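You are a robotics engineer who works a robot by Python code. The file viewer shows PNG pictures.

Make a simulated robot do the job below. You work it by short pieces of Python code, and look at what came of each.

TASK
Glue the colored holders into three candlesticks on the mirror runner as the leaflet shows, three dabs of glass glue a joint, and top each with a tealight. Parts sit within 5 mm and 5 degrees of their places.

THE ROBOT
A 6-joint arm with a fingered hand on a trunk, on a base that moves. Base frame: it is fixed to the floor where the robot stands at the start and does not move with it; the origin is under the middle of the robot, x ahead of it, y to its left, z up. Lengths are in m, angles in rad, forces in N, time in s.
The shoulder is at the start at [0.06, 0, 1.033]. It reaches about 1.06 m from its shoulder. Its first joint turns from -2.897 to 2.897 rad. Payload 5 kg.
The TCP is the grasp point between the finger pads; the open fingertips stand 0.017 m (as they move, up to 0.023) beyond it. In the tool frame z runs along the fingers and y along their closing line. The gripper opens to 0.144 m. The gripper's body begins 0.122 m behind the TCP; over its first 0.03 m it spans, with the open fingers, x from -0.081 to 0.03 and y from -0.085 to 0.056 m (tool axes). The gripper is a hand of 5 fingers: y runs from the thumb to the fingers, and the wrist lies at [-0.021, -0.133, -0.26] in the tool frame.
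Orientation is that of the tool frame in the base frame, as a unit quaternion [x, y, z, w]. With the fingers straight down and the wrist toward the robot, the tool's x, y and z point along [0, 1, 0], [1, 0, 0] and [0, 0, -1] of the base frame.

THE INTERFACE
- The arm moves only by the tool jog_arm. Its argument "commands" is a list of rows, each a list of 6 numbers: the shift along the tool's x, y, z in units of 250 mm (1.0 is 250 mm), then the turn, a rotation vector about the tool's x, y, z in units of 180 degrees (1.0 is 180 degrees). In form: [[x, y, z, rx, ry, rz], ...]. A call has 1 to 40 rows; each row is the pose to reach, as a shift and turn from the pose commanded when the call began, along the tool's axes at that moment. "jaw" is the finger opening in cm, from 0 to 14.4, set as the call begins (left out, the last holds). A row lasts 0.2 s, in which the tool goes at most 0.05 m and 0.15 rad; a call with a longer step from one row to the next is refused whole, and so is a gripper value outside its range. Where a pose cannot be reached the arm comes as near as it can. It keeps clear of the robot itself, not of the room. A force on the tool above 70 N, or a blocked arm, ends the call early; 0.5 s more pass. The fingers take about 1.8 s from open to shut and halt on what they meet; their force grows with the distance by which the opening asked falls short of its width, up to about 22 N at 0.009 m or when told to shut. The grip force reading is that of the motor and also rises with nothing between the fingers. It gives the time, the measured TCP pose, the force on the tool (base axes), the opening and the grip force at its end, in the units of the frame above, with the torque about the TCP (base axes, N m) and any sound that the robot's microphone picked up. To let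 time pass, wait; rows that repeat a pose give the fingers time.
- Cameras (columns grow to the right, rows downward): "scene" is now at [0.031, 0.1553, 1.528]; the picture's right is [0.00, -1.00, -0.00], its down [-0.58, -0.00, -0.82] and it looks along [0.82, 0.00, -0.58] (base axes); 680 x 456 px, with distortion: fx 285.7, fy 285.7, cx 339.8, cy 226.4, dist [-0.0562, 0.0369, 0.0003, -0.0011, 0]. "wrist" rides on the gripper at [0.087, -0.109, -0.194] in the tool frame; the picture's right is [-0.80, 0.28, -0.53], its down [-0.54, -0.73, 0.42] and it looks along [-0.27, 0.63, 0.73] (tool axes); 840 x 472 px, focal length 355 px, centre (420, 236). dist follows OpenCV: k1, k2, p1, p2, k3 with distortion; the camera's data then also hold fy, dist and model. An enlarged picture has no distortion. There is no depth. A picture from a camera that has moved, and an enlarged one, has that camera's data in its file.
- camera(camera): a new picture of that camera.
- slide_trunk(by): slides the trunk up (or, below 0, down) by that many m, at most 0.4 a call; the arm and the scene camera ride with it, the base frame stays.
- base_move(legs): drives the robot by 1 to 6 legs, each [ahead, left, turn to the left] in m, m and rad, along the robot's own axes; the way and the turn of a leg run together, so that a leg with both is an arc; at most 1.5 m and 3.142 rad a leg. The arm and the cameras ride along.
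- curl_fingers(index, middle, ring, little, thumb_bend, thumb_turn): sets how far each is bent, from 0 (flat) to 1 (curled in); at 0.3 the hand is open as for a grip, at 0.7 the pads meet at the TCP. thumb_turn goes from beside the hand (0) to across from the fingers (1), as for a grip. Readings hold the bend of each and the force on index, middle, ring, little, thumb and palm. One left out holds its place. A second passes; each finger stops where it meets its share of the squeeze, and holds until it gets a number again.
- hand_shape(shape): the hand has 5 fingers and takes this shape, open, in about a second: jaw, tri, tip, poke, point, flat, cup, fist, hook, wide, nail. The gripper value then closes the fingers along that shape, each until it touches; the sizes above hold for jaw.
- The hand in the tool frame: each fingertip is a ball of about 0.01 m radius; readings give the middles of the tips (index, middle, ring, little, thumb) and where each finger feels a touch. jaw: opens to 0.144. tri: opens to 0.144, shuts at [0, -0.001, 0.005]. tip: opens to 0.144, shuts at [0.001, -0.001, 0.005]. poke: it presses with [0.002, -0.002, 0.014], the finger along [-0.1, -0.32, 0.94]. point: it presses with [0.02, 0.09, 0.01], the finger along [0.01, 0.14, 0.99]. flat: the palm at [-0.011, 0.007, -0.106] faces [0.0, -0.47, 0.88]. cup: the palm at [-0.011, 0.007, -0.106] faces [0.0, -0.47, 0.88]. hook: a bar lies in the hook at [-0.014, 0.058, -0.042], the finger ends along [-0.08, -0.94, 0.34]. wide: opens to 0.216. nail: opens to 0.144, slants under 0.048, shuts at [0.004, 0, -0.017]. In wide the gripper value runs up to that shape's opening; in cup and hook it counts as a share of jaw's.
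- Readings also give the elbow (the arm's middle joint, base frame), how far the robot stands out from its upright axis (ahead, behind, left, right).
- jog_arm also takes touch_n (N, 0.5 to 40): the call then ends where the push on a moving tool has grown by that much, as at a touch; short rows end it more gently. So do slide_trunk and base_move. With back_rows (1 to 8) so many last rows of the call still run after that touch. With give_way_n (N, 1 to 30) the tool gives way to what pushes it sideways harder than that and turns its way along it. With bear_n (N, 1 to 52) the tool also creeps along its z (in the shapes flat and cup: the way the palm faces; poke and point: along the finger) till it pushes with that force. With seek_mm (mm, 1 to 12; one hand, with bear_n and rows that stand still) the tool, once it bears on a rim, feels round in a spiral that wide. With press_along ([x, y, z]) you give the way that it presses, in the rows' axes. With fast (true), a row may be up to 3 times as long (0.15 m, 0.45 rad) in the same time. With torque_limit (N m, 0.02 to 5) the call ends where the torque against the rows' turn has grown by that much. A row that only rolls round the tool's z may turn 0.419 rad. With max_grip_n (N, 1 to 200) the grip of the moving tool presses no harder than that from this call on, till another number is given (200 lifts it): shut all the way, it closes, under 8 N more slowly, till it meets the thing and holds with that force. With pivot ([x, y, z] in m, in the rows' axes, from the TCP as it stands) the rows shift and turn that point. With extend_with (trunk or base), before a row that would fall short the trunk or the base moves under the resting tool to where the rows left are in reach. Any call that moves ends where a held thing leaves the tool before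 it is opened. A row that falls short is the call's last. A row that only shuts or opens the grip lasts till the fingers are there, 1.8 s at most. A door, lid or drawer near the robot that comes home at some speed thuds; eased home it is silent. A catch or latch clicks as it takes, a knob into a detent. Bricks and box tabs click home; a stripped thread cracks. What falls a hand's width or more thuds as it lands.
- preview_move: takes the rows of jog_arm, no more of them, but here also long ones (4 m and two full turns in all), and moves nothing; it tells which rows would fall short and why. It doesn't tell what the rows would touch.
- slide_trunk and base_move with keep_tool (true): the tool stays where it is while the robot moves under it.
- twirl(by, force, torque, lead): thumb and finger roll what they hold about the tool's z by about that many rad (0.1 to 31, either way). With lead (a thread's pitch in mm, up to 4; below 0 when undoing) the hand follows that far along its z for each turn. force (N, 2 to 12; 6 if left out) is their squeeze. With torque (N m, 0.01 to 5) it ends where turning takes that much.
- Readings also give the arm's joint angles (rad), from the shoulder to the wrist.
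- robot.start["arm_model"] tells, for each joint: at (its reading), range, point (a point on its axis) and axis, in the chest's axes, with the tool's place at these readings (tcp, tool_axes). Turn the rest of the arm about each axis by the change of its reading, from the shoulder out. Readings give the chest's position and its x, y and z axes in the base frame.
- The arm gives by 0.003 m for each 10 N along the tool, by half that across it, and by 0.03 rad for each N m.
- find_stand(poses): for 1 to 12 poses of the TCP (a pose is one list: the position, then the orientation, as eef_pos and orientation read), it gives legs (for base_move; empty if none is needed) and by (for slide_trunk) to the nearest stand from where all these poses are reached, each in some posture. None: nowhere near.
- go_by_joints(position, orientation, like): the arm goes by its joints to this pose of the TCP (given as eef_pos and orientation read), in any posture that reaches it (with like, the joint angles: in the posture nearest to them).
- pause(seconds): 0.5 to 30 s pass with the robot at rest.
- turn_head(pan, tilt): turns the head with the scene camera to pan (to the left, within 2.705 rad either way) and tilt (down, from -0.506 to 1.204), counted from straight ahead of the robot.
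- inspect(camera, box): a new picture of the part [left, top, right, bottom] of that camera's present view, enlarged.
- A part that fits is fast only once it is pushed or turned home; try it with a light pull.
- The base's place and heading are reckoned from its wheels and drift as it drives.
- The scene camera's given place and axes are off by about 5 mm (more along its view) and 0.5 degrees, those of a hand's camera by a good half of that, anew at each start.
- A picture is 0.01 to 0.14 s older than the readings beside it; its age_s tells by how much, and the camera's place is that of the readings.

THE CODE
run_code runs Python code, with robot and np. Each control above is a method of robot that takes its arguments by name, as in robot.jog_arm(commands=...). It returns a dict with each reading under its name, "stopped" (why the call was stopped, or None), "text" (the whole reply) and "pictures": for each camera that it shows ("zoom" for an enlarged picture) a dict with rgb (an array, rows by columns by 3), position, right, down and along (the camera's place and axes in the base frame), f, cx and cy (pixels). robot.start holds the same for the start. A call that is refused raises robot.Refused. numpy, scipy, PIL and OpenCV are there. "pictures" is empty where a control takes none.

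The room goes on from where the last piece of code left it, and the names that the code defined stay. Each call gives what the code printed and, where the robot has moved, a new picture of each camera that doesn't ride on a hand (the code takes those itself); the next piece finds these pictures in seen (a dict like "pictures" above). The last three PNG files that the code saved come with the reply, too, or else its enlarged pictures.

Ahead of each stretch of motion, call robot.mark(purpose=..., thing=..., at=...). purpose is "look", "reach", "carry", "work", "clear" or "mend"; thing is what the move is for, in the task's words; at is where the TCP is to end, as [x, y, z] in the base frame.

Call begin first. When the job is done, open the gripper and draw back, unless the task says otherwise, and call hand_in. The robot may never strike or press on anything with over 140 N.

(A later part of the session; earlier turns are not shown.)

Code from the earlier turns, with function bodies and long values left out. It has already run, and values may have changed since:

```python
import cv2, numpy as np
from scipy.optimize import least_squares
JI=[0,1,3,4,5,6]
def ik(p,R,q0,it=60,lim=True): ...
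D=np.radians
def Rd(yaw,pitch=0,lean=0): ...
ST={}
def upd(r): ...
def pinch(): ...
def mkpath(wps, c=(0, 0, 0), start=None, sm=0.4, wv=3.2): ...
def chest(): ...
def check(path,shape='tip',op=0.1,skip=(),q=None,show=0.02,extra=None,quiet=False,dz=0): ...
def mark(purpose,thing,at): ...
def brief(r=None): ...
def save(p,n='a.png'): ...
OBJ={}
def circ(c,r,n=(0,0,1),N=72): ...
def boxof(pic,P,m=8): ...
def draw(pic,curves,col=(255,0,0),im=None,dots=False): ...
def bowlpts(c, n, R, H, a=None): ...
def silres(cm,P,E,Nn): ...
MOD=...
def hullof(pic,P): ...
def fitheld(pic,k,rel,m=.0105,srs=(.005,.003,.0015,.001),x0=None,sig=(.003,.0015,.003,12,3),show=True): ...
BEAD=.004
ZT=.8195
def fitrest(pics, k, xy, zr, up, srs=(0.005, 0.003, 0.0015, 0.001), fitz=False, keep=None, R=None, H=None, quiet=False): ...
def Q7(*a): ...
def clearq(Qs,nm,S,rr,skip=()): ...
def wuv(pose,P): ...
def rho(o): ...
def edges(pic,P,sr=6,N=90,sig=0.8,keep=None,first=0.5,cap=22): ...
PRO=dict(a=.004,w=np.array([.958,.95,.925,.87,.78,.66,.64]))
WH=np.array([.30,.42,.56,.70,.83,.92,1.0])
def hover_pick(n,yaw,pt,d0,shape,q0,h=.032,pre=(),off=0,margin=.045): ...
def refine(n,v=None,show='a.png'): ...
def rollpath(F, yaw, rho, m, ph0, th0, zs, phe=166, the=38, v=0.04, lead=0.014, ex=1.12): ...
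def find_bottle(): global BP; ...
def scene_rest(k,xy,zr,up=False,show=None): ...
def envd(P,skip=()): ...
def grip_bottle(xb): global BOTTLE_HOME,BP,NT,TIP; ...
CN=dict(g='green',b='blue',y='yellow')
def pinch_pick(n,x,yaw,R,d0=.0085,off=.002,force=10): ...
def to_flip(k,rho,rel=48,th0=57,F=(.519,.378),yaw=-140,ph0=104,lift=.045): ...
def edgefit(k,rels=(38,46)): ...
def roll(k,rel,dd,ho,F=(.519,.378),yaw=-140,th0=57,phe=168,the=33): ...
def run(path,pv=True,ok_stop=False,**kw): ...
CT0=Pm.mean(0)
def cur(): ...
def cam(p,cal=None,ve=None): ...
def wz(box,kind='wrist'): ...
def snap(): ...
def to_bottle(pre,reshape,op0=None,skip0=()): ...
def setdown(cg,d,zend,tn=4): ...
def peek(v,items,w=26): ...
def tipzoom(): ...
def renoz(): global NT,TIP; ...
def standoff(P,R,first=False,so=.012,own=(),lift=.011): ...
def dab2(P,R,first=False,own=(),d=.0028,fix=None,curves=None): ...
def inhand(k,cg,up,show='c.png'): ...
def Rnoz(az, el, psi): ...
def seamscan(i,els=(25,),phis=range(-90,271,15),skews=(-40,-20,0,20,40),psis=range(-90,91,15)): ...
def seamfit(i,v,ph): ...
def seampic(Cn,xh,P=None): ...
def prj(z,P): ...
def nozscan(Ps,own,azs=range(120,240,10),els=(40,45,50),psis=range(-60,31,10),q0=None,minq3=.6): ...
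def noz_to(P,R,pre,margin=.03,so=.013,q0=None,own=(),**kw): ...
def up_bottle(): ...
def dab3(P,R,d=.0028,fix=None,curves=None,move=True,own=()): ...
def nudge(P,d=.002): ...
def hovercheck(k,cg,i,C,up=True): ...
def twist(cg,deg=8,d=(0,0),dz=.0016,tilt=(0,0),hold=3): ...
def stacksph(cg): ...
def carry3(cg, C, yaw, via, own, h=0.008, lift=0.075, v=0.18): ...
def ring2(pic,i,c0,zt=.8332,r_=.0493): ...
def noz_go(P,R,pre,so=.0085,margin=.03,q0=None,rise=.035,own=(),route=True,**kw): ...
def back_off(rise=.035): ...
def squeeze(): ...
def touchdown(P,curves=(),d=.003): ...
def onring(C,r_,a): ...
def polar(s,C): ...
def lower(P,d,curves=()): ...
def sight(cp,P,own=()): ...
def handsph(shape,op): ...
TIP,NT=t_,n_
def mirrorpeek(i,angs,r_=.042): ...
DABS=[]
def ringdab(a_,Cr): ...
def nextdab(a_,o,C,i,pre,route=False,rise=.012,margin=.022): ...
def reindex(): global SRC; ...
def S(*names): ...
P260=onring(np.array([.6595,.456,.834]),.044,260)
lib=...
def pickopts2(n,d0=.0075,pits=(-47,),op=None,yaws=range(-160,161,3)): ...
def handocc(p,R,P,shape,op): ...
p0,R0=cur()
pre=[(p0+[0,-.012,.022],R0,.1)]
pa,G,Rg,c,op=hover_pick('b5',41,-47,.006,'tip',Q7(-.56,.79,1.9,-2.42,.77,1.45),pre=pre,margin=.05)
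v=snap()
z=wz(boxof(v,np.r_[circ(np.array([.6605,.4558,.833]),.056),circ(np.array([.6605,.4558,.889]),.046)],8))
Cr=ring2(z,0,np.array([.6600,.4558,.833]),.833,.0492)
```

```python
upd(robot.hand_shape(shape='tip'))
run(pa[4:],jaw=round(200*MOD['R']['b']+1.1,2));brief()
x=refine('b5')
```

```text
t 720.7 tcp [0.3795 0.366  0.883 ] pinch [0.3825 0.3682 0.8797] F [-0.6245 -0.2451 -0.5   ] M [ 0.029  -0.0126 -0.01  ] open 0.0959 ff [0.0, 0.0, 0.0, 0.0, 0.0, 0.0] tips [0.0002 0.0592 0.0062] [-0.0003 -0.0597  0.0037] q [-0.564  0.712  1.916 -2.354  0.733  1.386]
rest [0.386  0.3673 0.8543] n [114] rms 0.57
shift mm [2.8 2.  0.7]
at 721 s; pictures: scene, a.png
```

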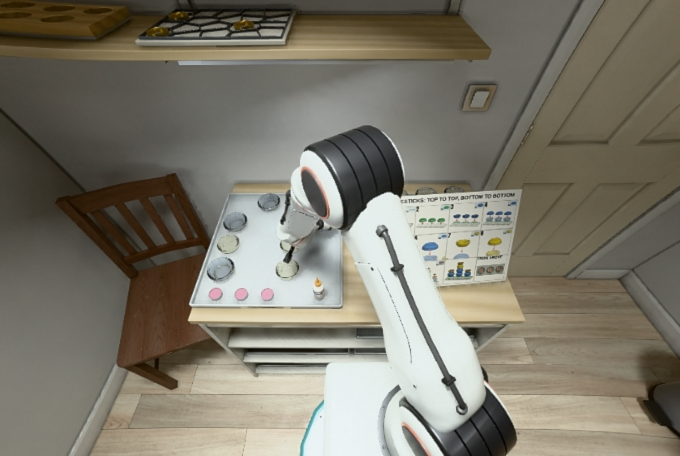

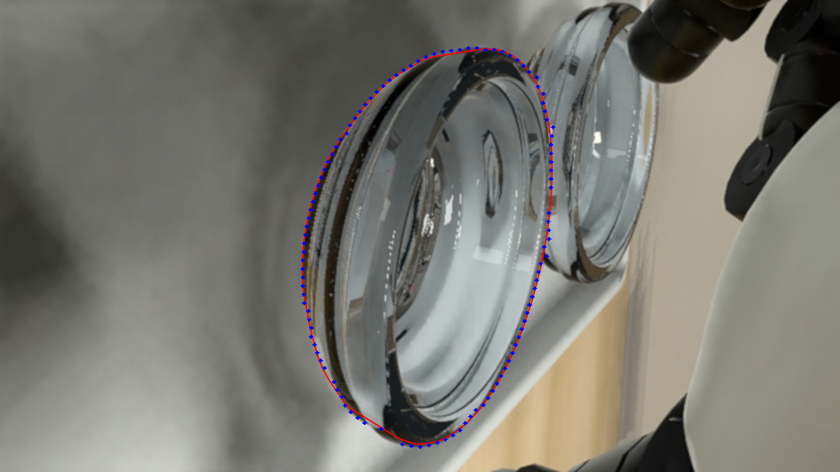

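```python
x2=np.array([.3850,.3664,.8542])
G=pinch_pick('b5',x2,41,Rg)
v=snap();save(wz([300,200,520,420])['rgb'],'a.png')
```

```text
rows 5 ikerr 0.0000 maxdq 0.03 q_end [-0.56  0.79  1.9  -2.42  0.77  1.45] |q6|min 0.74 {}
t 723.7 tcp [0.38   0.3641 0.8489] pinch [0.3843 0.3649 0.8448] F [-0.096  1.836  0.2  ] M [ 0.0409  0.0305 -0.01  ] open 0.0802 ff [9.6, 0.1, 0.0, 0.0, 9.4, 0.0] tips [0.     0.0484 0.0066] [ 0.0008 -0.0529  0.0045] q [-0.564  0.787  1.895 -2.423  0.771  1.45 ]
  > mean force: [0.09, -0.34, -0.07]
  > touch: [[-0.0007, 0.0418, 0.0057], -, -, -, [0.0008, -0.0438, 0.0038]]
aimed [0.3835 0.3651 0.8457]
at 724 s; pictures: scene, a.png
```

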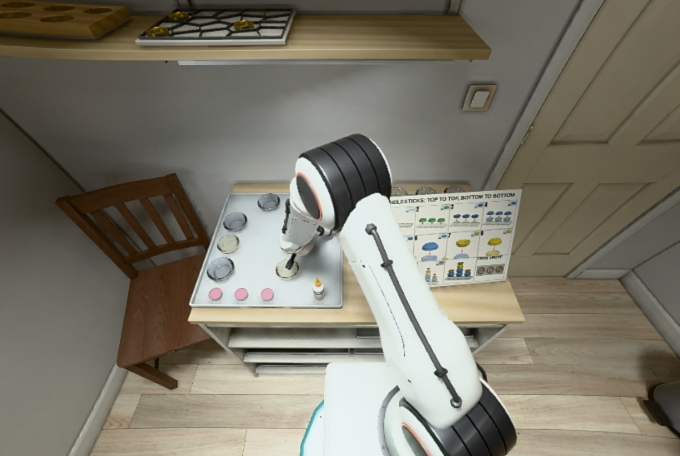

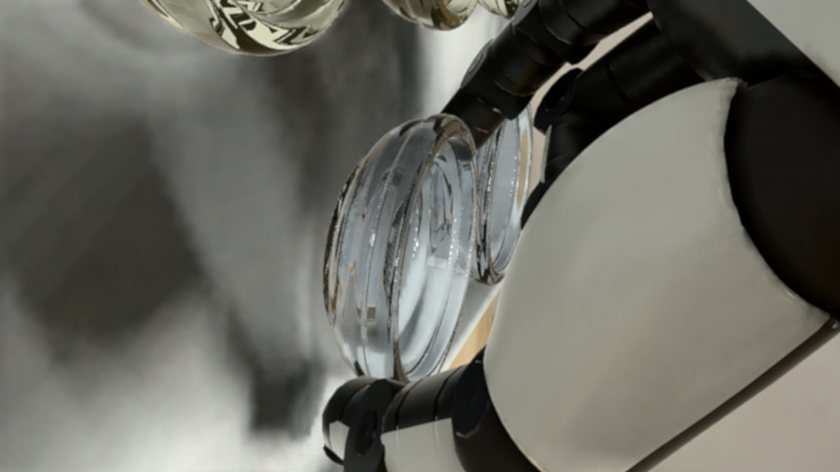

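```python
del OBJ['b5'];k='b'
fw=rollpath((.519,.378),-140,MOD['R'][k]-.002,.002,104,57,ZT-.001,lead=.008,phe=168,the=33)
st=(fw[0][0]-fw[0][1]@pinch(),fw[0][1]);pa=mkpath(fw,pinch(),start=st,sm=.2)
o=check(pa,'tip',.083,q=Q7(-.45,1.3,.9,-1.6,2,2.8),show=.03)
if min(v[0] for k_,v in o['best'].items() if k_!='table')>.006:
    to_flip(k,MOD['R'][k]-.002);brief();rel,dd,ho=edgefit(k)
```

```text
rows 9 ikerr 0.0000 maxdq 0.11 q_end [-0.42  1.24  0.94 -1.23  1.9   2.66] |q6|min 1.90 {'table': (0.0021, 'itip', 8), 'mirror': (0.0295, 'itip', 0), 'trayrim': (0.0082, 'lDIP', 8)}
rows 24 ikerr 0.0000 maxdq 0.11 q_end [-0.44  1.22  0.98 -1.52  1.97  2.81] |q6|min 0.78 {}
rows 29 ikerr 0.0000 maxdq 0.08 q_end [-0.45  1.32  0.91 -1.58  2.    2.91] |q6|min 0.74 {'b2': (0.0169, 'itip', 0)}
t 730.1 tcp [0.5535 0.4026 0.874 ] pinch [0.5558 0.4074 0.8713] F [ 0.3868  0.7283 -0.8   ] M [ 0.0216 -0.006  -0.01  ] open 0.0794 ff [9.6, 0.0, 0.1, 0.0, 10.0, 0.1] tips [0.     0.0484 0.0066] [ 0.0008 -0.0529  0.0045] q [-0.452  1.319  0.915 -1.58   2.007  2.906]
  > touch: [[-0.0004, 0.0421, 0.0061], -, -, -, [0.0007, -0.0443, 0.0037]]
held: off pinch mm [-2.3253 -1.5917  4.1306] rel 41.6 side -5.8 rim centre [0.5523 0.4061 0.8662] mouth [-0.8217 -0.5513 -0.1445] n 58 rms 0.80
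held: off pinch mm [-2.0356 -1.48    3.1907] rel 41.8 side -5.3 rim centre [0.5519 0.4056 0.867 ] mouth [-0.816  -0.5588 -0.1481] n 56 rms 0.81
depth 0.0050 hinge offset 0.0036
at 730 s; pictures: scene, a.png
```

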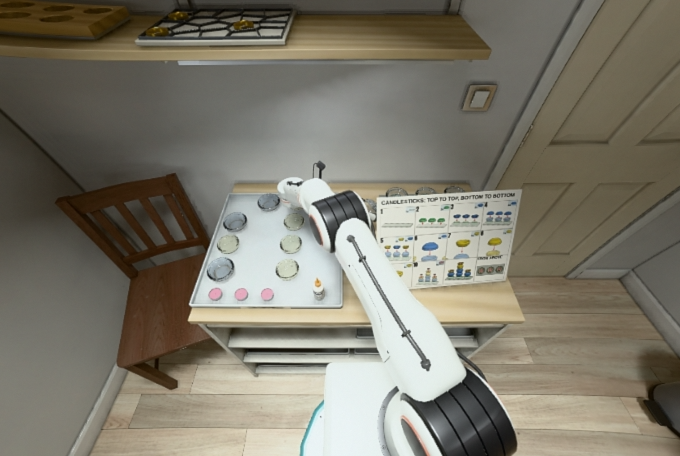

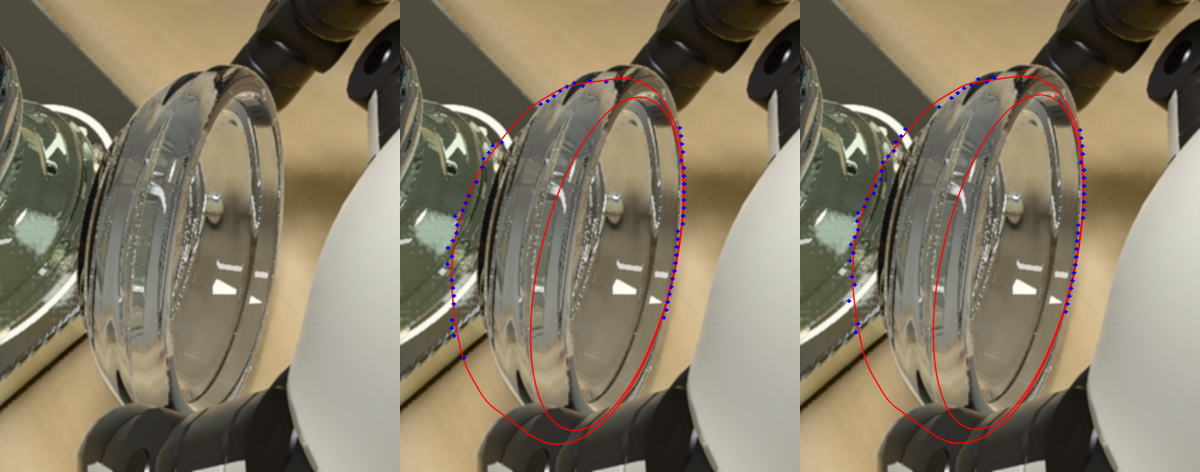

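```python
zh=wz([330,230,480,400]);ims=[]
for rel_,m_ in ((47,.009),(54,.009),(47,.012)):
    x,im=fitheld(zh,k,rel_,m=m_,sig=(.003,.001,.003,6,2),srs=(.002,.0015,.001));ims.append(im[:,230:630])
    a=D(x[3]);n=np.array([-np.sin(a),0,-np.cos(a)]);hd=np.array([-np.cos(a),0,np.sin(a)]);v_=x[:3]-pinch();print('depth %.4f hinge %.4f'%(v_@n,v_@hd))
save(np.hstack(ims),'a.png')
```

```text
held: off pinch mm [-1.2343  0.1022 -0.4267] rel 46.5 side 0.6 rim centre [0.5487 0.4009 0.8684] mouth [-0.7412 -0.631  -0.2291] n 74 rms 0.46
depth 0.0102 hinge 0.0005
held: off pinch mm [ 0.3463  0.5574 -0.1059] rel 53.3 side -2.8 rim centre [0.5501 0.4015 0.8686] mouth [-0.7521 -0.5625 -0.3435] n 63 rms 0.70
depth 0.0088 hinge -0.0003
held: off pinch mm [1.0245 0.0253 1.445 ] rel 46.6 side 0.6 rim centre [0.5486 0.4009 0.8686] mouth [-0.7415 -0.6301 -0.2305] n 74 rms 0.46
depth 0.0103 hinge 0.0003
at 730 s; pictures: a.png
```

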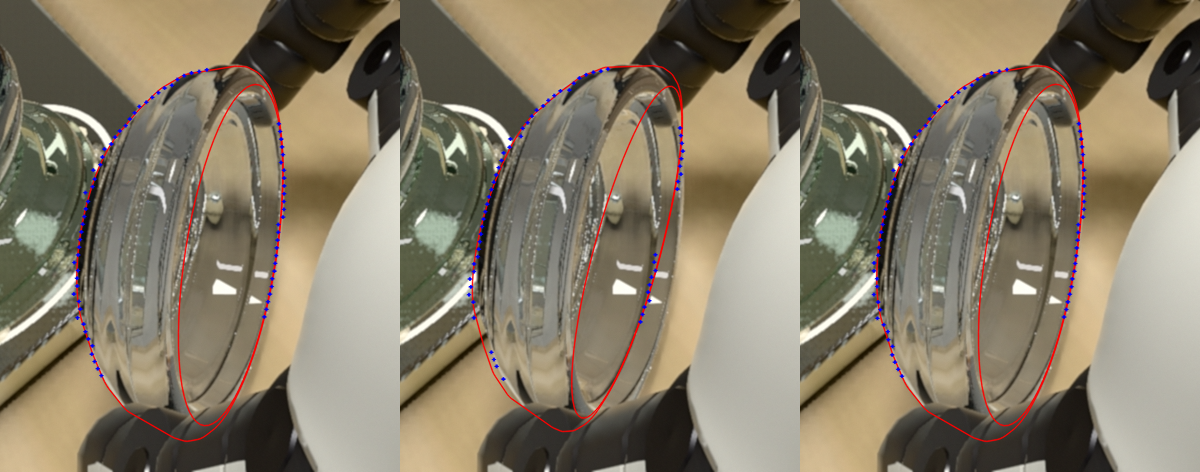

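```python
cw,nw=roll(k,46.5,.0102,.0005)
print(cw,nw)
```

```text
rows 10 ikerr 0.0000 maxdq 0.08 q_end [-0.42  1.24  0.94 -1.23  1.9   2.65] |q6|min 1.90 {'table': (0.0068, 'itip', 9)}
t 733.2 tcp [0.5173 0.3736 0.8424] pinch [0.518 0.377 0.838] F [0.2603 0.4385 1.3   ] M [ 0.0044 -0.0847 -0.01  ] open 0.076 ff [9.5, 0.0, 0.0, 0.1, 9.8, 0.0] tips [-0.0004  0.047   0.0062] [ 0.0002 -0.0515  0.0042] q [-0.422  1.232  0.942 -1.234  1.908  2.658]
  > touch: [[-0.0001, 0.0412, 0.0067], -, -, -, [0.0003, -0.0428, 0.0041]]
held: off pinch mm [-1.5912  0.2235  0.6463] rel 130.7 side -2.2 rim centre [0.5154 0.3754 0.8283] mouth [-0.2384 -0.1483 -0.9598] n 46 rms 0.46
[0.5154 0.3754 0.8283] [-0.2384 -0.1483 -0.9598]
at 733 s; pictures: scene, a.png
```

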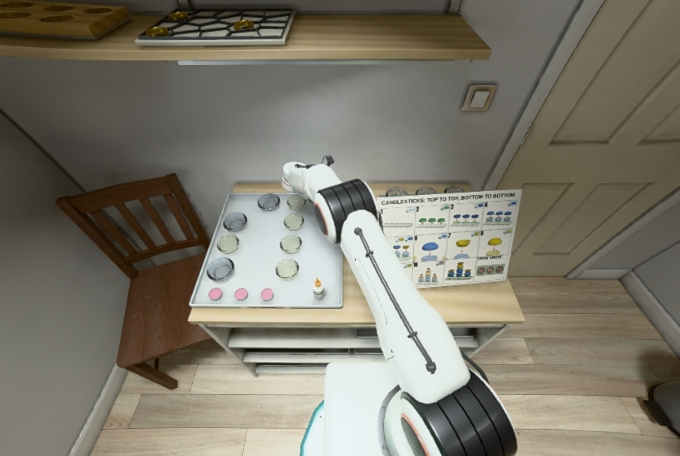

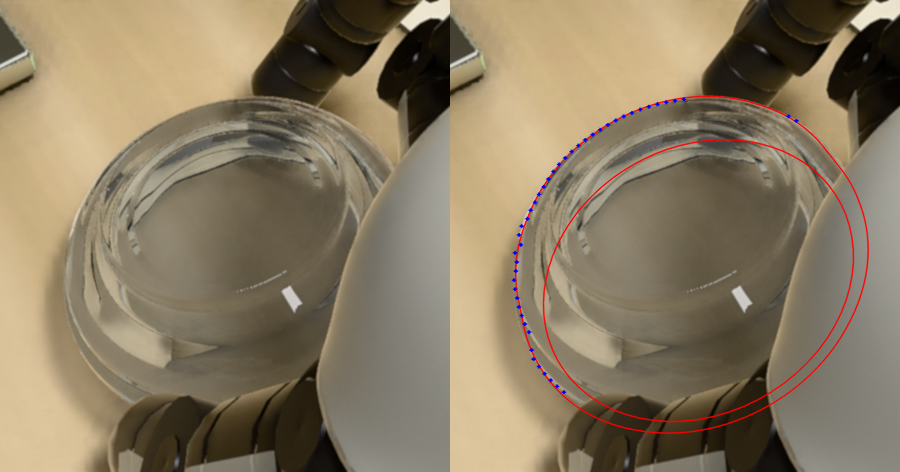

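```python
lib='''
def letgo_flat(k,F=(.519,.378),hz=.0148):
    c=pinch();p,R=cur();P=p+R@c;dz=ZT+hz-P[2]
    if dz<-.0012: run(mkpath([(P+[0,0,dz]-Rd(-140)[:,0]*.0012,R,.02)],c,sm=.1),pv=False,ok_stop=True)
    p0,R0=cur();mark('clear',CN[k]+' holder',p0+[0,0,.05])
    upd(robot.jog_arm(commands=[[0]*6]*3,jaw=round(200*MOD['R'][k]+1.2,2)));brief()
    OBJ['gp']=[F[0]+.002,F[1]+.001,MOD['R'][k],ZT,ZT+MOD['H'][k],-1];return (p0+[0,0,.05],Rd(-138,30),.1)
'''
open('/workdir/lib57.py','w').write(lib);exec(lib)
up=letgo_flat(k)
v=snap();z=wz([330,230,480,400]);x,im=fitrest([z],k,(.518,.377),ZT,False,srs=(.004,.002,.001));save(im[0],'a.png')
```

```text
t 735.8 tcp [0.5173 0.3731 0.8389] pinch [0.5187 0.3753 0.8349] F [-0.8178 -0.6092  0.5   ] M [0.0067 0.0074 0.    ] open 0.0994 ff [0.1, 0.0, 0.0, 0.0, 0.1, 0.1] tips [-0.0002  0.0595  0.0059] [ 0.0001 -0.061   0.0036] q [-0.421  1.241  0.939 -1.229  1.901  2.663]
  > mean force: [-0.19, 0.02, 0.0]
rest [0.5153 0.3768 0.8195] n [57] rms 0.65
at 736 s; pictures: scene, a.png
```

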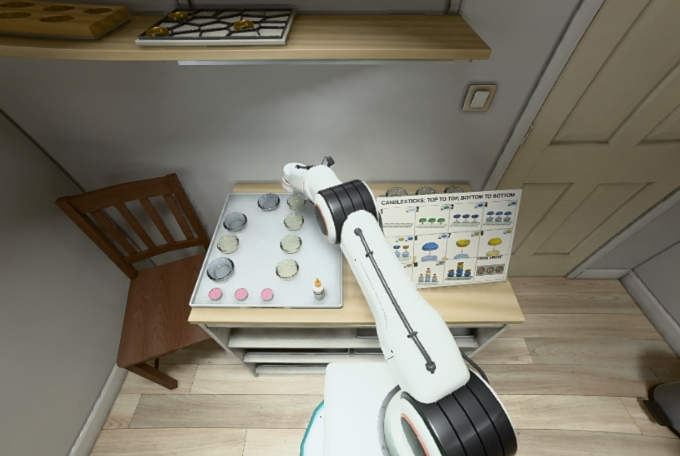

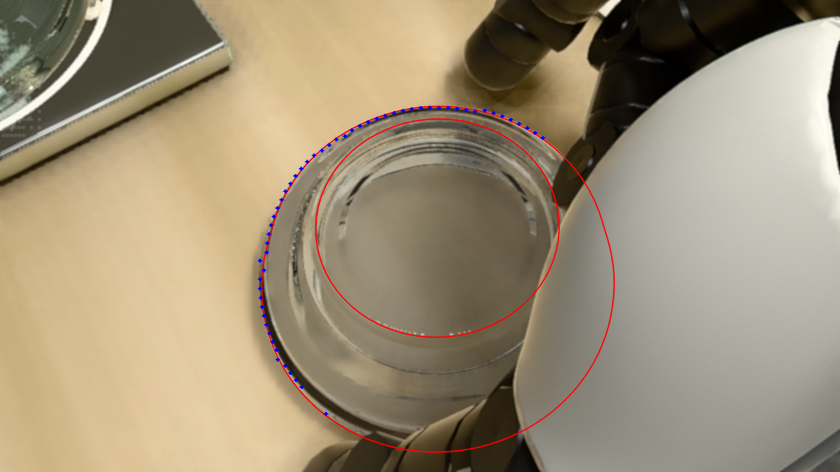

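```python
OBJ['gp']=[.5158,.377,MOD['R'][k],ZT,ZT+.028,-1]
to_bottle([up],True);brief()
GP=scene_rest(k,np.array([.5158,.377]),ZT,show='b.png');print(GP)
xb,im=find_bottle();save(im,'a.png')
```

```text
rows 27 ikerr 0.0000 maxdq 0.12 q_end [-0.85  0.75  1.48 -1.13  1.64 -0.03] |q6|min 1.64 {'gp': (0.0146, 'ttip', 0)}
rows 28 ikerr 0.0000 maxdq 0.10 q_end [-1.39  0.86  2.1  -1.36  1.68 -2.45] |q6|min 1.47 {}
t 749.4 tcp [0.372  0.0236 0.9047] pinch [0.3723 0.0304 0.9088] F [-1.2711 -0.0665  0.5   ] M [-0.0067 -0.0074 -0.01  ] open 0.0642 ff [0.0, 0.0, 0.0, 0.0, 0.1, 0.0] tips [0.0121 0.0416 0.0056] [ 0.0004 -0.0434  0.0041] q [-1.393  0.855  2.093 -1.361  1.681 -2.464]
rest [0.5172 0.3757 0.8195] n [120] rms 0.62
[0.5172 0.3757 0.8195]
bottle [0.3807 0.0853 0.938 ] shift mm [-0.6  2.3] 80
at 749 s; pictures: scene, b.png, a.png
```

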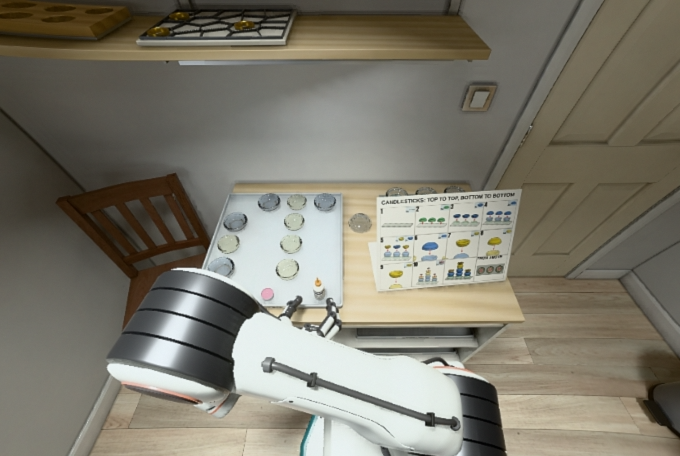

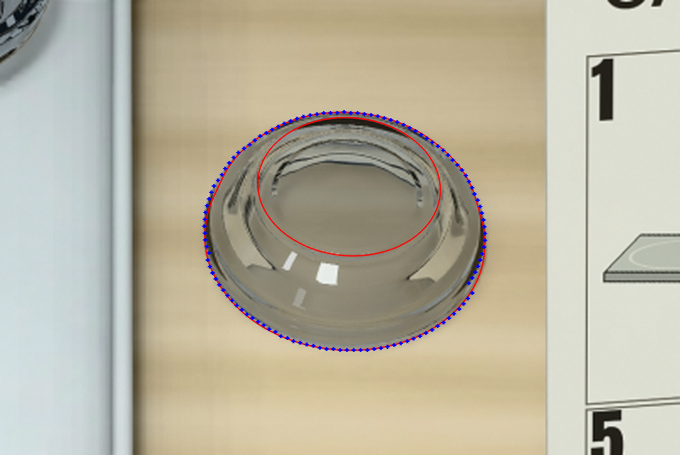

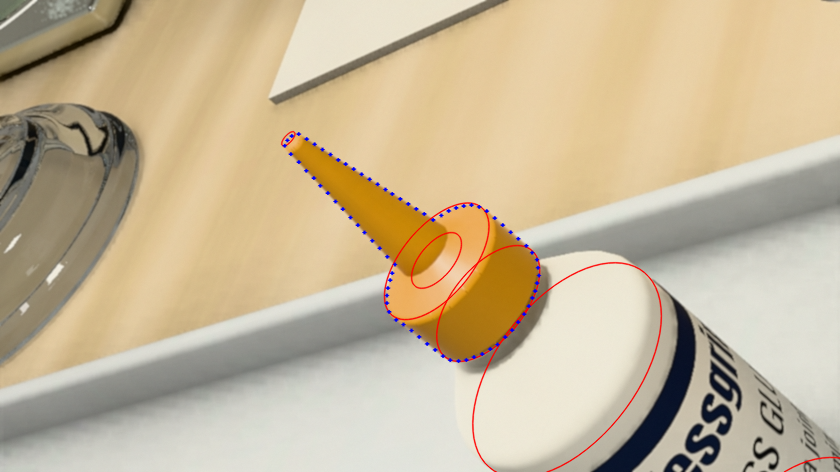

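```python
im=grip_bottle(xb);save(im,'a.png');print(TIP,NT)
Cb=np.array([.879,.465,.889]);rc=MOD['R']['b']-.004
res=[]
for az in range(150,281,10):
    Ps=[onring(Cb,rc,a) for a in (az,az+120,az+240)]
    o=nozscan(Ps,('s2b',),azs=[az],els=(45,52,60,68),psis=range(-50,51,10))
    for x in o:
        R=Rnoz(*x[1:4]);s=min(sight(P-R@TIP+R@CT0,P+[0,0,.003],('s2b',)) for P in Ps)
        res.append((x,round(float(s),3)))
for el in (45,52,60,68):
    print(el)
    for r_ in sorted([r_ for r_ in res if r_[0][2]==el],reverse=True)[:6]: print('  ',r_)
```

```text
rows 7 ikerr 0.0000 maxdq 0.03 q_end [-1.25  0.96  2.03 -1.49  1.62 -2.42] |q6|min 1.62 {'table': (0.0068, 'lPIP', 6), 'trayrim': (0.0151, 'rDIP', 6)}
t 753.4 tcp [0.3815 0.0799 0.8707] pinch [0.3811 0.0866 0.8747] F [-0.1486  0.1338 -0.2   ] M [-0.0223  0.0201 -0.02  ] open 0.0274 ff [2.1, 2.6, 0.1, 0.0, 4.8, 0.0] tips [0.0129 0.0231 0.0059] [-0.0007 -0.0262  0.0035] q [-1.253  0.96   2.026 -1.485  1.628 -2.417]
  > mean force: [0.03, 0.1, -0.11]
  > touch: [[0.0125, 0.0158, 0.0042], [-0.0116, 0.0148, 0.0056], -, -, [-0.0001, -0.0174, 0.0035]]
nozzle tip [ 0.0651  0.0002 -0.0218] e 21.6 side 0.6 n 80 rms 0.35 world [0.3819 0.0833 0.9383]
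[ 0.0651  0.0002 -0.0218] [ 0.93    0.0112 -0.3675]
45
   ((0.0238, 160, 45, -30, 16, 188, [0.0, 1.2, 0.9, -1.8, 1.3, 0.3]), 0.011)
   ((0.0209, 180, 45, -20, 19, 199, [0.1, 1.1, 1.2, -1.8, 1.1, 0.3]), 0.011)
   ((0.0168, 200, 45, -10, 20, 209, [0.1, 1.0, 1.3, -1.9, 0.9, 0.3]), 0.016)
   ((0.0168, 170, 45, -30, 16, 198, [0.1, 1.1, 1.2, -1.9, 1.1, 0.5]), 0.01)
   ((0.0148, 150, 45, -40, 12, 187, [0.0, 1.2, 0.9, -1.9, 1.4, 0.4]), 0.01)
   ((0.0125, 190, 45, -10, 20, 199, [0.1, 1.1, 1.1, -1.7, 1.1, 0.1]), 0.013)
52
   ((0.015, 190, 52, -10, 13, 199, [0.0, 1.1, 1.1, -1.9, 1.2, 0.2]), 0.009)
   ((0.0147, 180, 52, -20, 12, 198, [0.0, 1.1, 1.1, -1.9, 1.2, 0.3]), 0.008)
   ((0.0142, 210, 52, 0, 14, 210, [0.0, 1.0, 1.3, -2.0, 1.0, 0.3]), 0.016)
   ((0.0074, 220, 52, 10, 13, 210, [0.0, 1.0, 1.3, -2.0, 1.0, 0.1]), 0.018)
   ((0.0066, 200, 52, -10, 13, 209, [0.1, 1.0, 1.4, -2.0, 1.0, 0.4]), 0.012)
   ((0.0063, 170, 52, -30, 10, 197, [0.0, 1.1, 1.1, -2.0, 1.3, 0.4]), 0.007)
60
   ((-0.0081, 200, 60, 0, 6, 199, [-0.0, 1.2, 1.1, -2.0, 1.3, 0.1]), 0.006)
   ((-0.0084, 210, 60, 0, 6, 210, [0.0, 1.1, 1.4, -2.2, 1.2, 0.3]), 0.01)
   ((-0.0086, 220, 60, 10, 6, 210, [0.0, 1.1, 1.4, -2.2, 1.2, 0.3]), 0.009)
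   ((-0.0089, 200, 60, -10, 6, 209, [0.0, 1.1, 1.4, -2.2, 1.2, 0.4]), 0.007)
   ((-0.0099, 210, 60, 10, 6, 200, [-0.0, 1.2, 1.1, -2.0, 1.3, 0.0]), 0.007)
   ((-0.0151, 230, 60, 20, 4, 211, [0.0, 1.1, 1.4, -2.2, 1.2, 0.2]), 0.007)
68
   ((-0.0241, 220, 68, 10, -1, 210, [-0.0, 1.1, 1.4, -2.4, 1.4, 0.3]), -0.005)
   ((-0.0268, 210, 68, 0, -1, 210, [-0.0, 1.1, 1.4, -2.4, 1.4, 0.4]), -0.004)
   ((-0.0327, 200, 68, -10, -1, 209, [-0.0, 1.1, 1.3, -2.4, 1.4, 0.4]), -0.005)
   ((-0.0383, 190, 68, -20, -2, 208, [-0.0, 1.1, 1.3, -2.4, 1.4, 0.5]), -0.007)
   ((-0.0386, 220, 68, 20, -2, 201, [-0.0, 1.3, 1.1, -2.2, 1.5, 0.0]), -0.007)
   ((-0.0387, 210, 68, 10, -1, 200, [-0.0, 1.3, 1.1, -2.2, 1.5, 0.1]), -0.005)
at 753 s; pictures: scene, a.png
```

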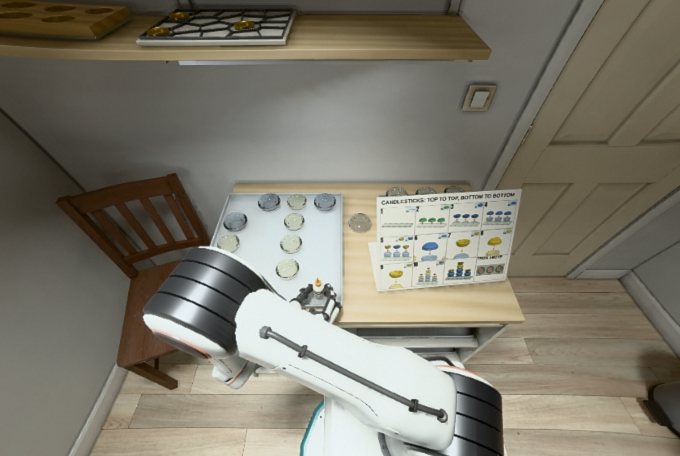

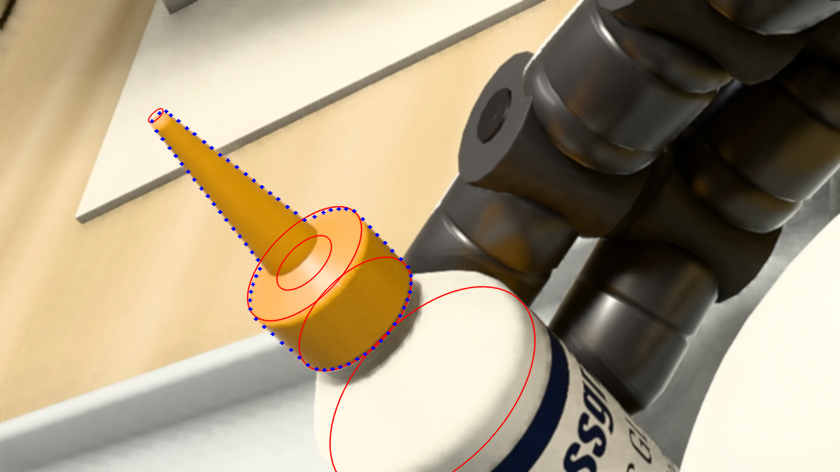

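```python
R=Rnoz(200,45,-10);ANG=(290,145,75);Ps=[onring(Cb,rc,a) for a in ANG]
print(nozscan(Ps,('s2b',),azs=[190,200],els=(42,45),psis=(-15,-10,-5,0)))
mark('carry','glass glue bottle',Ps[0]-R@(TIP+NT*.0085))
noz_go(Ps[0],R,pre=up_bottle(),margin=.04,rise=.05,own=('s2b',),so=.010);brief()
v=snap();renoz();z=wz(boxof(v,bowlpts(Cb,[0,0,1],MOD['R']['b'],.027),8))
save(draw(z,[hullof(z,bowlpts(Cb,[0,0,1],MOD['R']['b'],.027)),circ(Cb,rc)]),'a.png');save(z['rgb'],'b.png');save(v['rgb'],'c.png')
```

```text
[(0.0205, 190, 45, -15, 20, 204, [0.2, 1.0, 1.4, -1.9, 0.9, 0.4]), (0.0188, 190, 42, -15, 22, 204, [0.2, 1.0, 1.4, -1.8, 0.9, 0.4]), (0.0172, 200, 45, -10, 20, 209, [0.2, 0.9, 1.4, -2.0, 0.8, 0.4]), (0.0151, 200, 42, -10, 23, 210, [0.2, 0.9, 1.4, -1.9, 0.8, 0.3]), (0.0114, 190, 45, -10, 20, 199, [0.1, 1.0, 1.3, -1.8, 1.0, 0.2]), (0.0102, 190, 42, -10, 23, 200, [0.2, 1.0, 1.2, -1.7, 0.9, 0.2]), (0.0085, 200, 45, -5, 21, 204, [0.1, 1.0, 1.3, -1.8, 0.9, 0.2]), (0.0061, 200, 42, -5, 24, 205, [0.2, 1.0, 1.3, -1.7, 0.9, 0.1]), (0.0044, 200, 42, -15, 22, 214, [0.2, 0.9, 1.5, -2.0, 0.7, 0.6]), (-0.0005, 200, 45, -15, 20, 214, [0.2, 0.9, 1.5, -2.1, 0.8, 0.6]), (-0.0022, 200, 45, 0, 21, 199, [0.1, 1.1, 1.2, -1.7, 1.0, 0.0])]
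rows 33 ikerr 0.0000 maxdq 0.16 q_end [ 0.18  0.94  1.4  -1.94  0.81  0.37] |q6|min 0.80 {}
t 761.4 tcp [0.9423 0.4485 0.9451] pinch [0.9442 0.4435 0.939 ] F [ 0.9217 -0.0226 -0.6   ] M [-0.0156  0.0275 -0.01  ] open 0.0272 ff [2.2, 2.7, 0.0, 0.0, 4.8, 0.1] tips [0.0119 0.0219 0.0049] [ 0.0007 -0.0276  0.0036] q [ 0.175  0.932  1.408 -1.948  0.815  0.379]
  > touch: [[0.0111, 0.0146, 0.0027], [-0.012, 0.0152, 0.006], -, -, [0.0004, -0.0174, 0.0038]]
nozzle tip [ 0.0636 -0.0001 -0.0255] e 24.6 side 0.6 n 80 rms 0.29 world [0.8963 0.4315 0.8967]
at 761 s; pictures: scene, a.png, b.png, c.png
```

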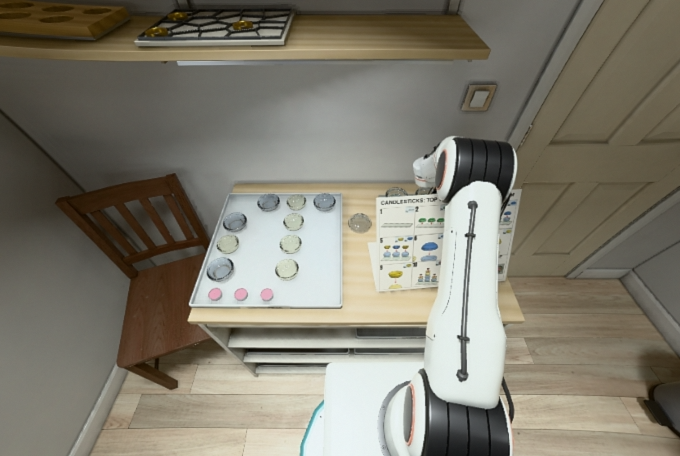

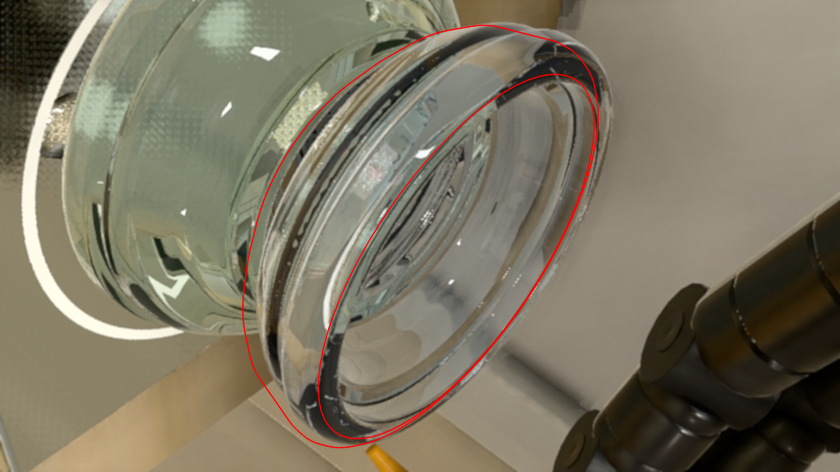

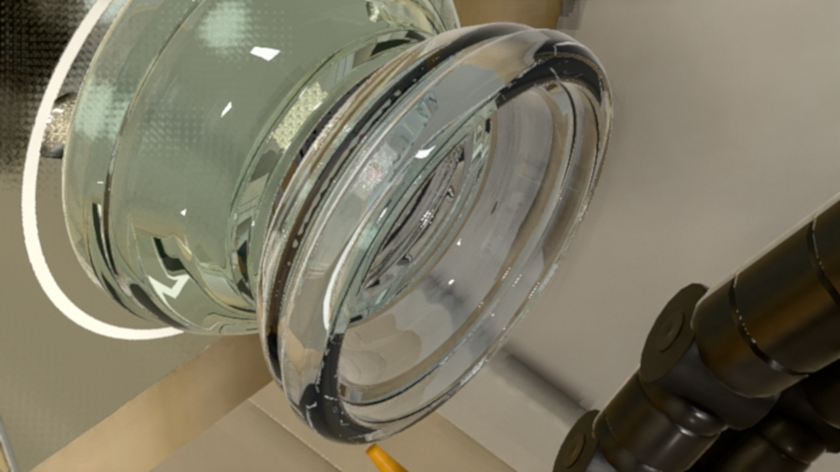

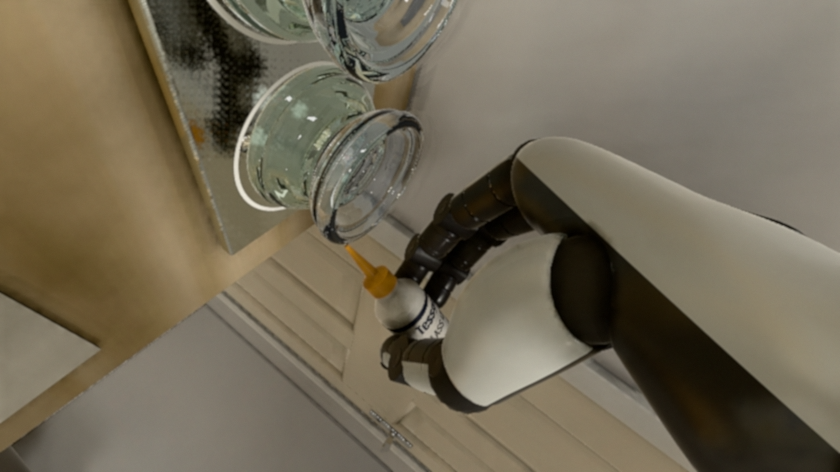

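```python
S('edges','silres','bowlpts','hullof','fitnoz','cam','fuse')
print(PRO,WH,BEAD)
```

```text
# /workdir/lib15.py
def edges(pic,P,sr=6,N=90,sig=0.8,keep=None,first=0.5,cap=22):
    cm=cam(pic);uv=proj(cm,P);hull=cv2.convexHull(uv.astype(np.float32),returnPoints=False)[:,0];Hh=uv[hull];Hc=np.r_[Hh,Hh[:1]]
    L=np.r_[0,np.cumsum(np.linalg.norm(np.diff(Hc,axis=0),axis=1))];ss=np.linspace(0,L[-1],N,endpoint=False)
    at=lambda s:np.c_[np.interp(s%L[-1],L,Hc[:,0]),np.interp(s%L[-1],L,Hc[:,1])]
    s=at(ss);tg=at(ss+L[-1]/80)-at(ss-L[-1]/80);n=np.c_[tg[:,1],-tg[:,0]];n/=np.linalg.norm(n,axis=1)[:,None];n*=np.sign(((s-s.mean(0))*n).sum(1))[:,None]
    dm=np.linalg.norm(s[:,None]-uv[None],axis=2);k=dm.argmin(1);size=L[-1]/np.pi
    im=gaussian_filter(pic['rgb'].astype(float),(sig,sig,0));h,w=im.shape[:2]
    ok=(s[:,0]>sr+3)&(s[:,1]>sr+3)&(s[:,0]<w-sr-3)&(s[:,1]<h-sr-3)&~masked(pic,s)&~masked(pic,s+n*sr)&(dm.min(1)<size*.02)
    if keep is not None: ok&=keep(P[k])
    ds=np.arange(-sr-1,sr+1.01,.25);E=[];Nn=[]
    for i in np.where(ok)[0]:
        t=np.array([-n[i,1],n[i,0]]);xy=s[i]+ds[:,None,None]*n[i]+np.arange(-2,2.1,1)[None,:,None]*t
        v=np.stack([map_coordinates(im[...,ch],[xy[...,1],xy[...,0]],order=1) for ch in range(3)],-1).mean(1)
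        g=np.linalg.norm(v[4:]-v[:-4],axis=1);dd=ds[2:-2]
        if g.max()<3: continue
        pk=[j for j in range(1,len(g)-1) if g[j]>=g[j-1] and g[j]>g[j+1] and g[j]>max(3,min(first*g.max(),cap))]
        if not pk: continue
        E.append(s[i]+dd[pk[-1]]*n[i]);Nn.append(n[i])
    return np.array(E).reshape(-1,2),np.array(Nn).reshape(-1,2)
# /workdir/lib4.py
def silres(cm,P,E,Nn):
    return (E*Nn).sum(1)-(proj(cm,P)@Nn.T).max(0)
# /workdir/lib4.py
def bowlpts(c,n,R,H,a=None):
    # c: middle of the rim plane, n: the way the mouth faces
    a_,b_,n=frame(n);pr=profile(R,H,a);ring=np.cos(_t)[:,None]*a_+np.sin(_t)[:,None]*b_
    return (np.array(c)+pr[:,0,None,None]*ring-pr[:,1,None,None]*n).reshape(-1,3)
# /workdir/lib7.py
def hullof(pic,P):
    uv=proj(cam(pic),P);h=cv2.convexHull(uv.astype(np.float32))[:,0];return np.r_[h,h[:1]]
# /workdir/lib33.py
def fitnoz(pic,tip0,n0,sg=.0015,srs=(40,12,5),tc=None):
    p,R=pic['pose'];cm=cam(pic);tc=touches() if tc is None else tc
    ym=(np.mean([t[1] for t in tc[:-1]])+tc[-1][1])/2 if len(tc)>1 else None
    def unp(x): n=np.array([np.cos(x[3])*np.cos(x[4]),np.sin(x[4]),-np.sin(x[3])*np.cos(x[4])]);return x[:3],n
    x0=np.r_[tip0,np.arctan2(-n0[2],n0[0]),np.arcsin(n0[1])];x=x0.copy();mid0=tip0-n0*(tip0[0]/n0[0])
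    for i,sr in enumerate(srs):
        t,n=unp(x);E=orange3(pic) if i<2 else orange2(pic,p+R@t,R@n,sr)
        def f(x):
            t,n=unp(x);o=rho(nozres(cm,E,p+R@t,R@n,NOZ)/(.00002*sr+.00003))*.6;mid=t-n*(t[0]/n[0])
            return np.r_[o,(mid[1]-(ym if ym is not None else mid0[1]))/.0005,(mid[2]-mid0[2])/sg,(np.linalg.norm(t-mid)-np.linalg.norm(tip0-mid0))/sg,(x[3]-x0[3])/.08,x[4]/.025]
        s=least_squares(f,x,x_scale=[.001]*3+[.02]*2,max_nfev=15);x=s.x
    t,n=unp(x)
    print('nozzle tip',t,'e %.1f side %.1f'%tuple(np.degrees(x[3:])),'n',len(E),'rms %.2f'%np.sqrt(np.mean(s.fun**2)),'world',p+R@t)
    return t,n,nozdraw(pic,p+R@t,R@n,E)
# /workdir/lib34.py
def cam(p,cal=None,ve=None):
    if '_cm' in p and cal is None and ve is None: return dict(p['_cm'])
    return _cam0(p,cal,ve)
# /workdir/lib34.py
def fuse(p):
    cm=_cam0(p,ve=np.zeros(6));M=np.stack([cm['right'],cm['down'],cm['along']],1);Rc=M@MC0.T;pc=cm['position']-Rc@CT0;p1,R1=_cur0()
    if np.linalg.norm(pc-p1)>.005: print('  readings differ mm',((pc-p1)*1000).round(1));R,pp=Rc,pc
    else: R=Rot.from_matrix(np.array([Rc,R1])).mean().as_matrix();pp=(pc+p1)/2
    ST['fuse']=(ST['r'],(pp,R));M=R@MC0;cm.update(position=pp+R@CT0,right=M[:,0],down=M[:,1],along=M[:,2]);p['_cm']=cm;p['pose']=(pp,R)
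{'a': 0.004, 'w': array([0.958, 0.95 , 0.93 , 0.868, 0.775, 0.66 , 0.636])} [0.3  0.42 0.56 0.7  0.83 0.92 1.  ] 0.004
at 761 s; pictures: none, as the robot has not moved
```

```python
lib='''
def rimfit(pic,k,C0,sz=.0005,sxy=.003,srs=(.003,.0015,.001),R_=None,depth=.0075,quiet=False):
    Rk=R_ or MOD['R'][k];x=np.array(C0,float);cm=cam(pic)
    for sr in srs:
        zz=x[2];E,Nn=edges(pic,bowlpts(x,[0,0,1],Rk,.027),sr=max(2.5,sr*pic['f']/np.linalg.norm(cm['position']-x)),N=160,sig=1.0,keep=lambda P:P[:,2]>zz-depth)
        def f(y):
            o=silres(cm,bowlpts(y,[0,0,1],Rk,.027),E,Nn)/(pic['f']/np.linalg.norm(cm['position']-y)*.0003)
            return np.r_[np.sign(o)*np.sqrt(np.log1p(o*o))*.5,(y-C0)/[sxy,sxy,sz]]
        s=least_squares(f,x,x_scale=.001);x=s.x
    if not quiet: print('rim',x,'shift',((x-C0)*1000).round(1),'n',len(E),'rms px %.2f'%np.sqrt(np.mean(silres(cm,bowlpts(x,[0,0,1],Rk,.027),E,Nn)**2)))
    return x,draw(pic,[E],col=(0,0,255),dots=True,im=draw(pic,[hullof(pic,bowlpts(x,[0,0,1],Rk,.027)),circ(x,Rk-.004)]))
'''
open('/workdir/lib58.py','w').write(lib);exec(lib)
xa,ia=rimfit(z,'b',Cb,sz=.01,sxy=.02);xb_,ib=rimfit(z,'b',Cb,sz=.00005,sxy=.02);xc,ic=rimfit(z,'b',Cb)
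save(ia,'a.png');save(ib,'b.png')
Cr=ring2(wz(boxof(v,circ(np.array([.881,.464,.833]),.056),8)),2,np.array([.881,.464,.8327]),.8327,.0497)
print(cam(z)['position'])
```

```text
rim [0.8786 0.4672 0.8906] shift [-0.4  2.2  1.6] n 76 rms px 1.97
rim [0.8825 0.4698 0.889 ] shift [3.5 4.8 0. ] n 77 rms px 2.59
rim [0.8797 0.468  0.8901] shift [0.7 3.  1.1] n 77 rms px 2.00
ring 2 [0.8835 0.4656 0.8321] n 49
[0.7331 0.3351 0.9673]
at 761 s; pictures: a.png, b.png
```

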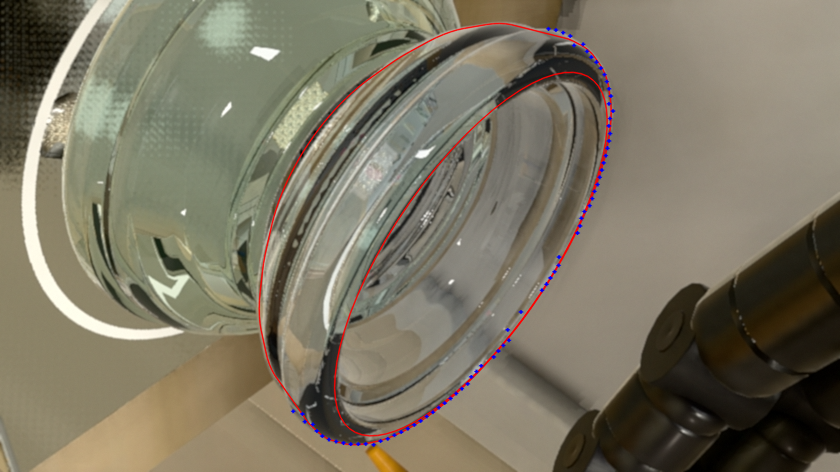

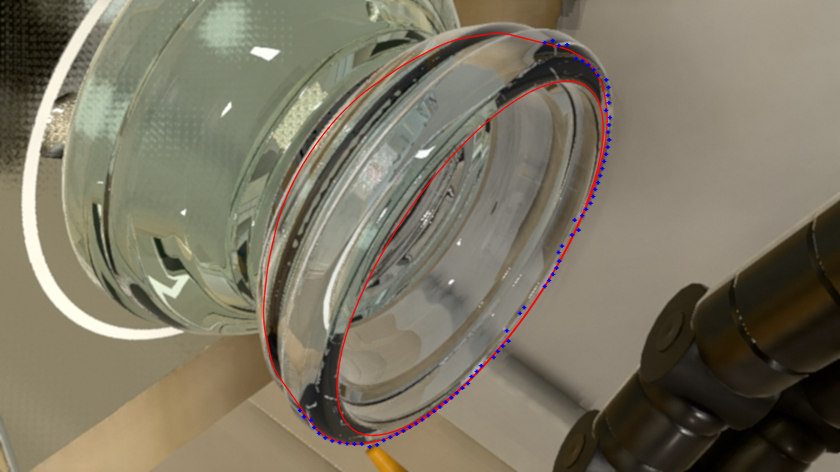

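```python
Cb=np.array([.8791,.4676,.8903]);Ps=[onring(Cb,rc,a) for a in ANG];DABS.clear()
mark('work','glass glue on blue holder',cur()[0])
squeeze()
im,s,z=touchdown(Ps[0],[circ(Cb,rc)],d=.0025);save(im,'a.png');save(z['rgb'],'b.png')
```

```text
nozzle tip [ 0.0638 -0.0003 -0.0248] e 23.6 side 0.7 n 80 rms 0.33 world [0.897  0.4311 0.8958]
  off axis mm [ 0.3  1.2 -0.8]
t 763.0 tip-P [1.4 1.  2. ] F [0.22, -0.01, -0.44]
  dab seen, area 4860 off mm [-0.7  0.2  0. ]
at 763 s; pictures: scene, a.png, b.png
```

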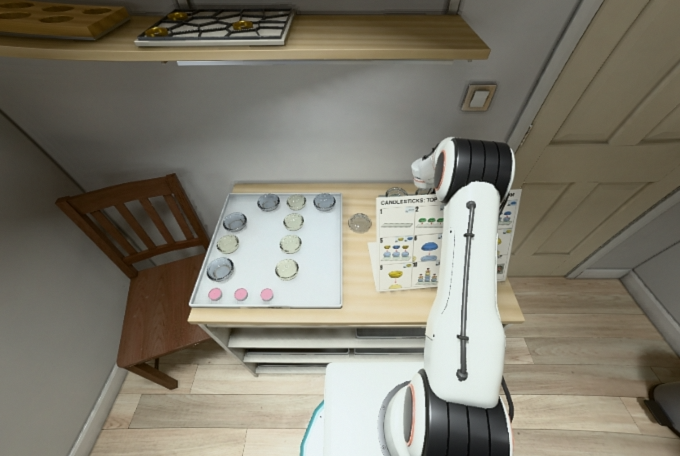

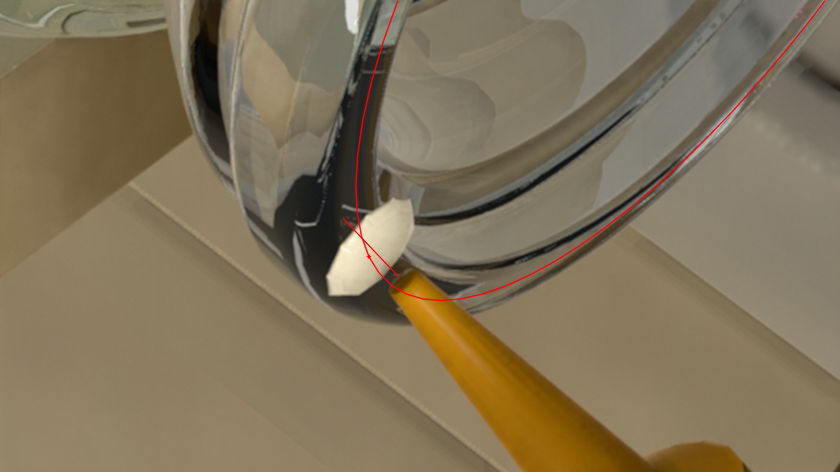

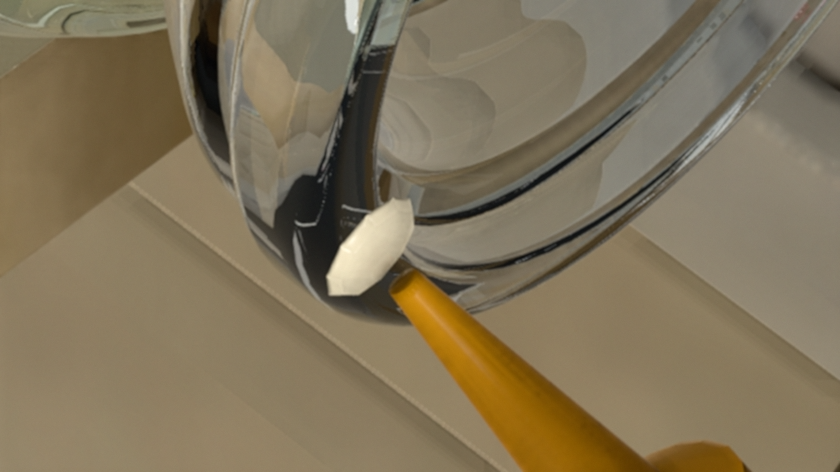

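```python
lib='''
def rimdab(P,R,C,k,own,move=True,so=.0095,d=.0025,refit=True):
    if move: standoff(P,R,False,so=so,own=own)
    squeeze();rc=MOD['R'][k]-.004
    if refit:
        v=snap();z=wz(boxof(v,bowlpts(C,[0,0,1],MOD['R'][k],.027),8));x,_=rimfit(z,k,C,sz=.001,sxy=.0015,srs=(.002,.001));dl=np.clip((x-C)*.7,-.0012,.0012);P=P+dl;C=C+dl
    im,s,z=touchdown(P,[circ(C,rc)],d=d)
    if s is not None: polar(s,C)
    return im,s,P
'''
open('/workdir/lib59.py','w').write(lib);exec(lib)
im,s,P=rimdab(Ps[1],R,Cb,'b',('s2b',));save(im,'a.png')
```

```text
nozzle tip [ 0.0628 -0.0006 -0.0267] e 25.3 side 0.4 n 80 rms 0.35 world [0.8512 0.4935 0.8987]
rim [0.8782 0.4676 0.8911] shift [-0.9 -0.   0.8] n 78 rms px 1.70
  off axis mm [ 1.8 -1.2 -1.5]
t 766.5 tip-P [3.4 0.4 1.4] F [0.2, -0.67, -0.97]
  dab seen, area 4786 off mm [1.4 0.1 0. ]
  r 38.2 angle 144
at 767 s; pictures: scene, a.png
```

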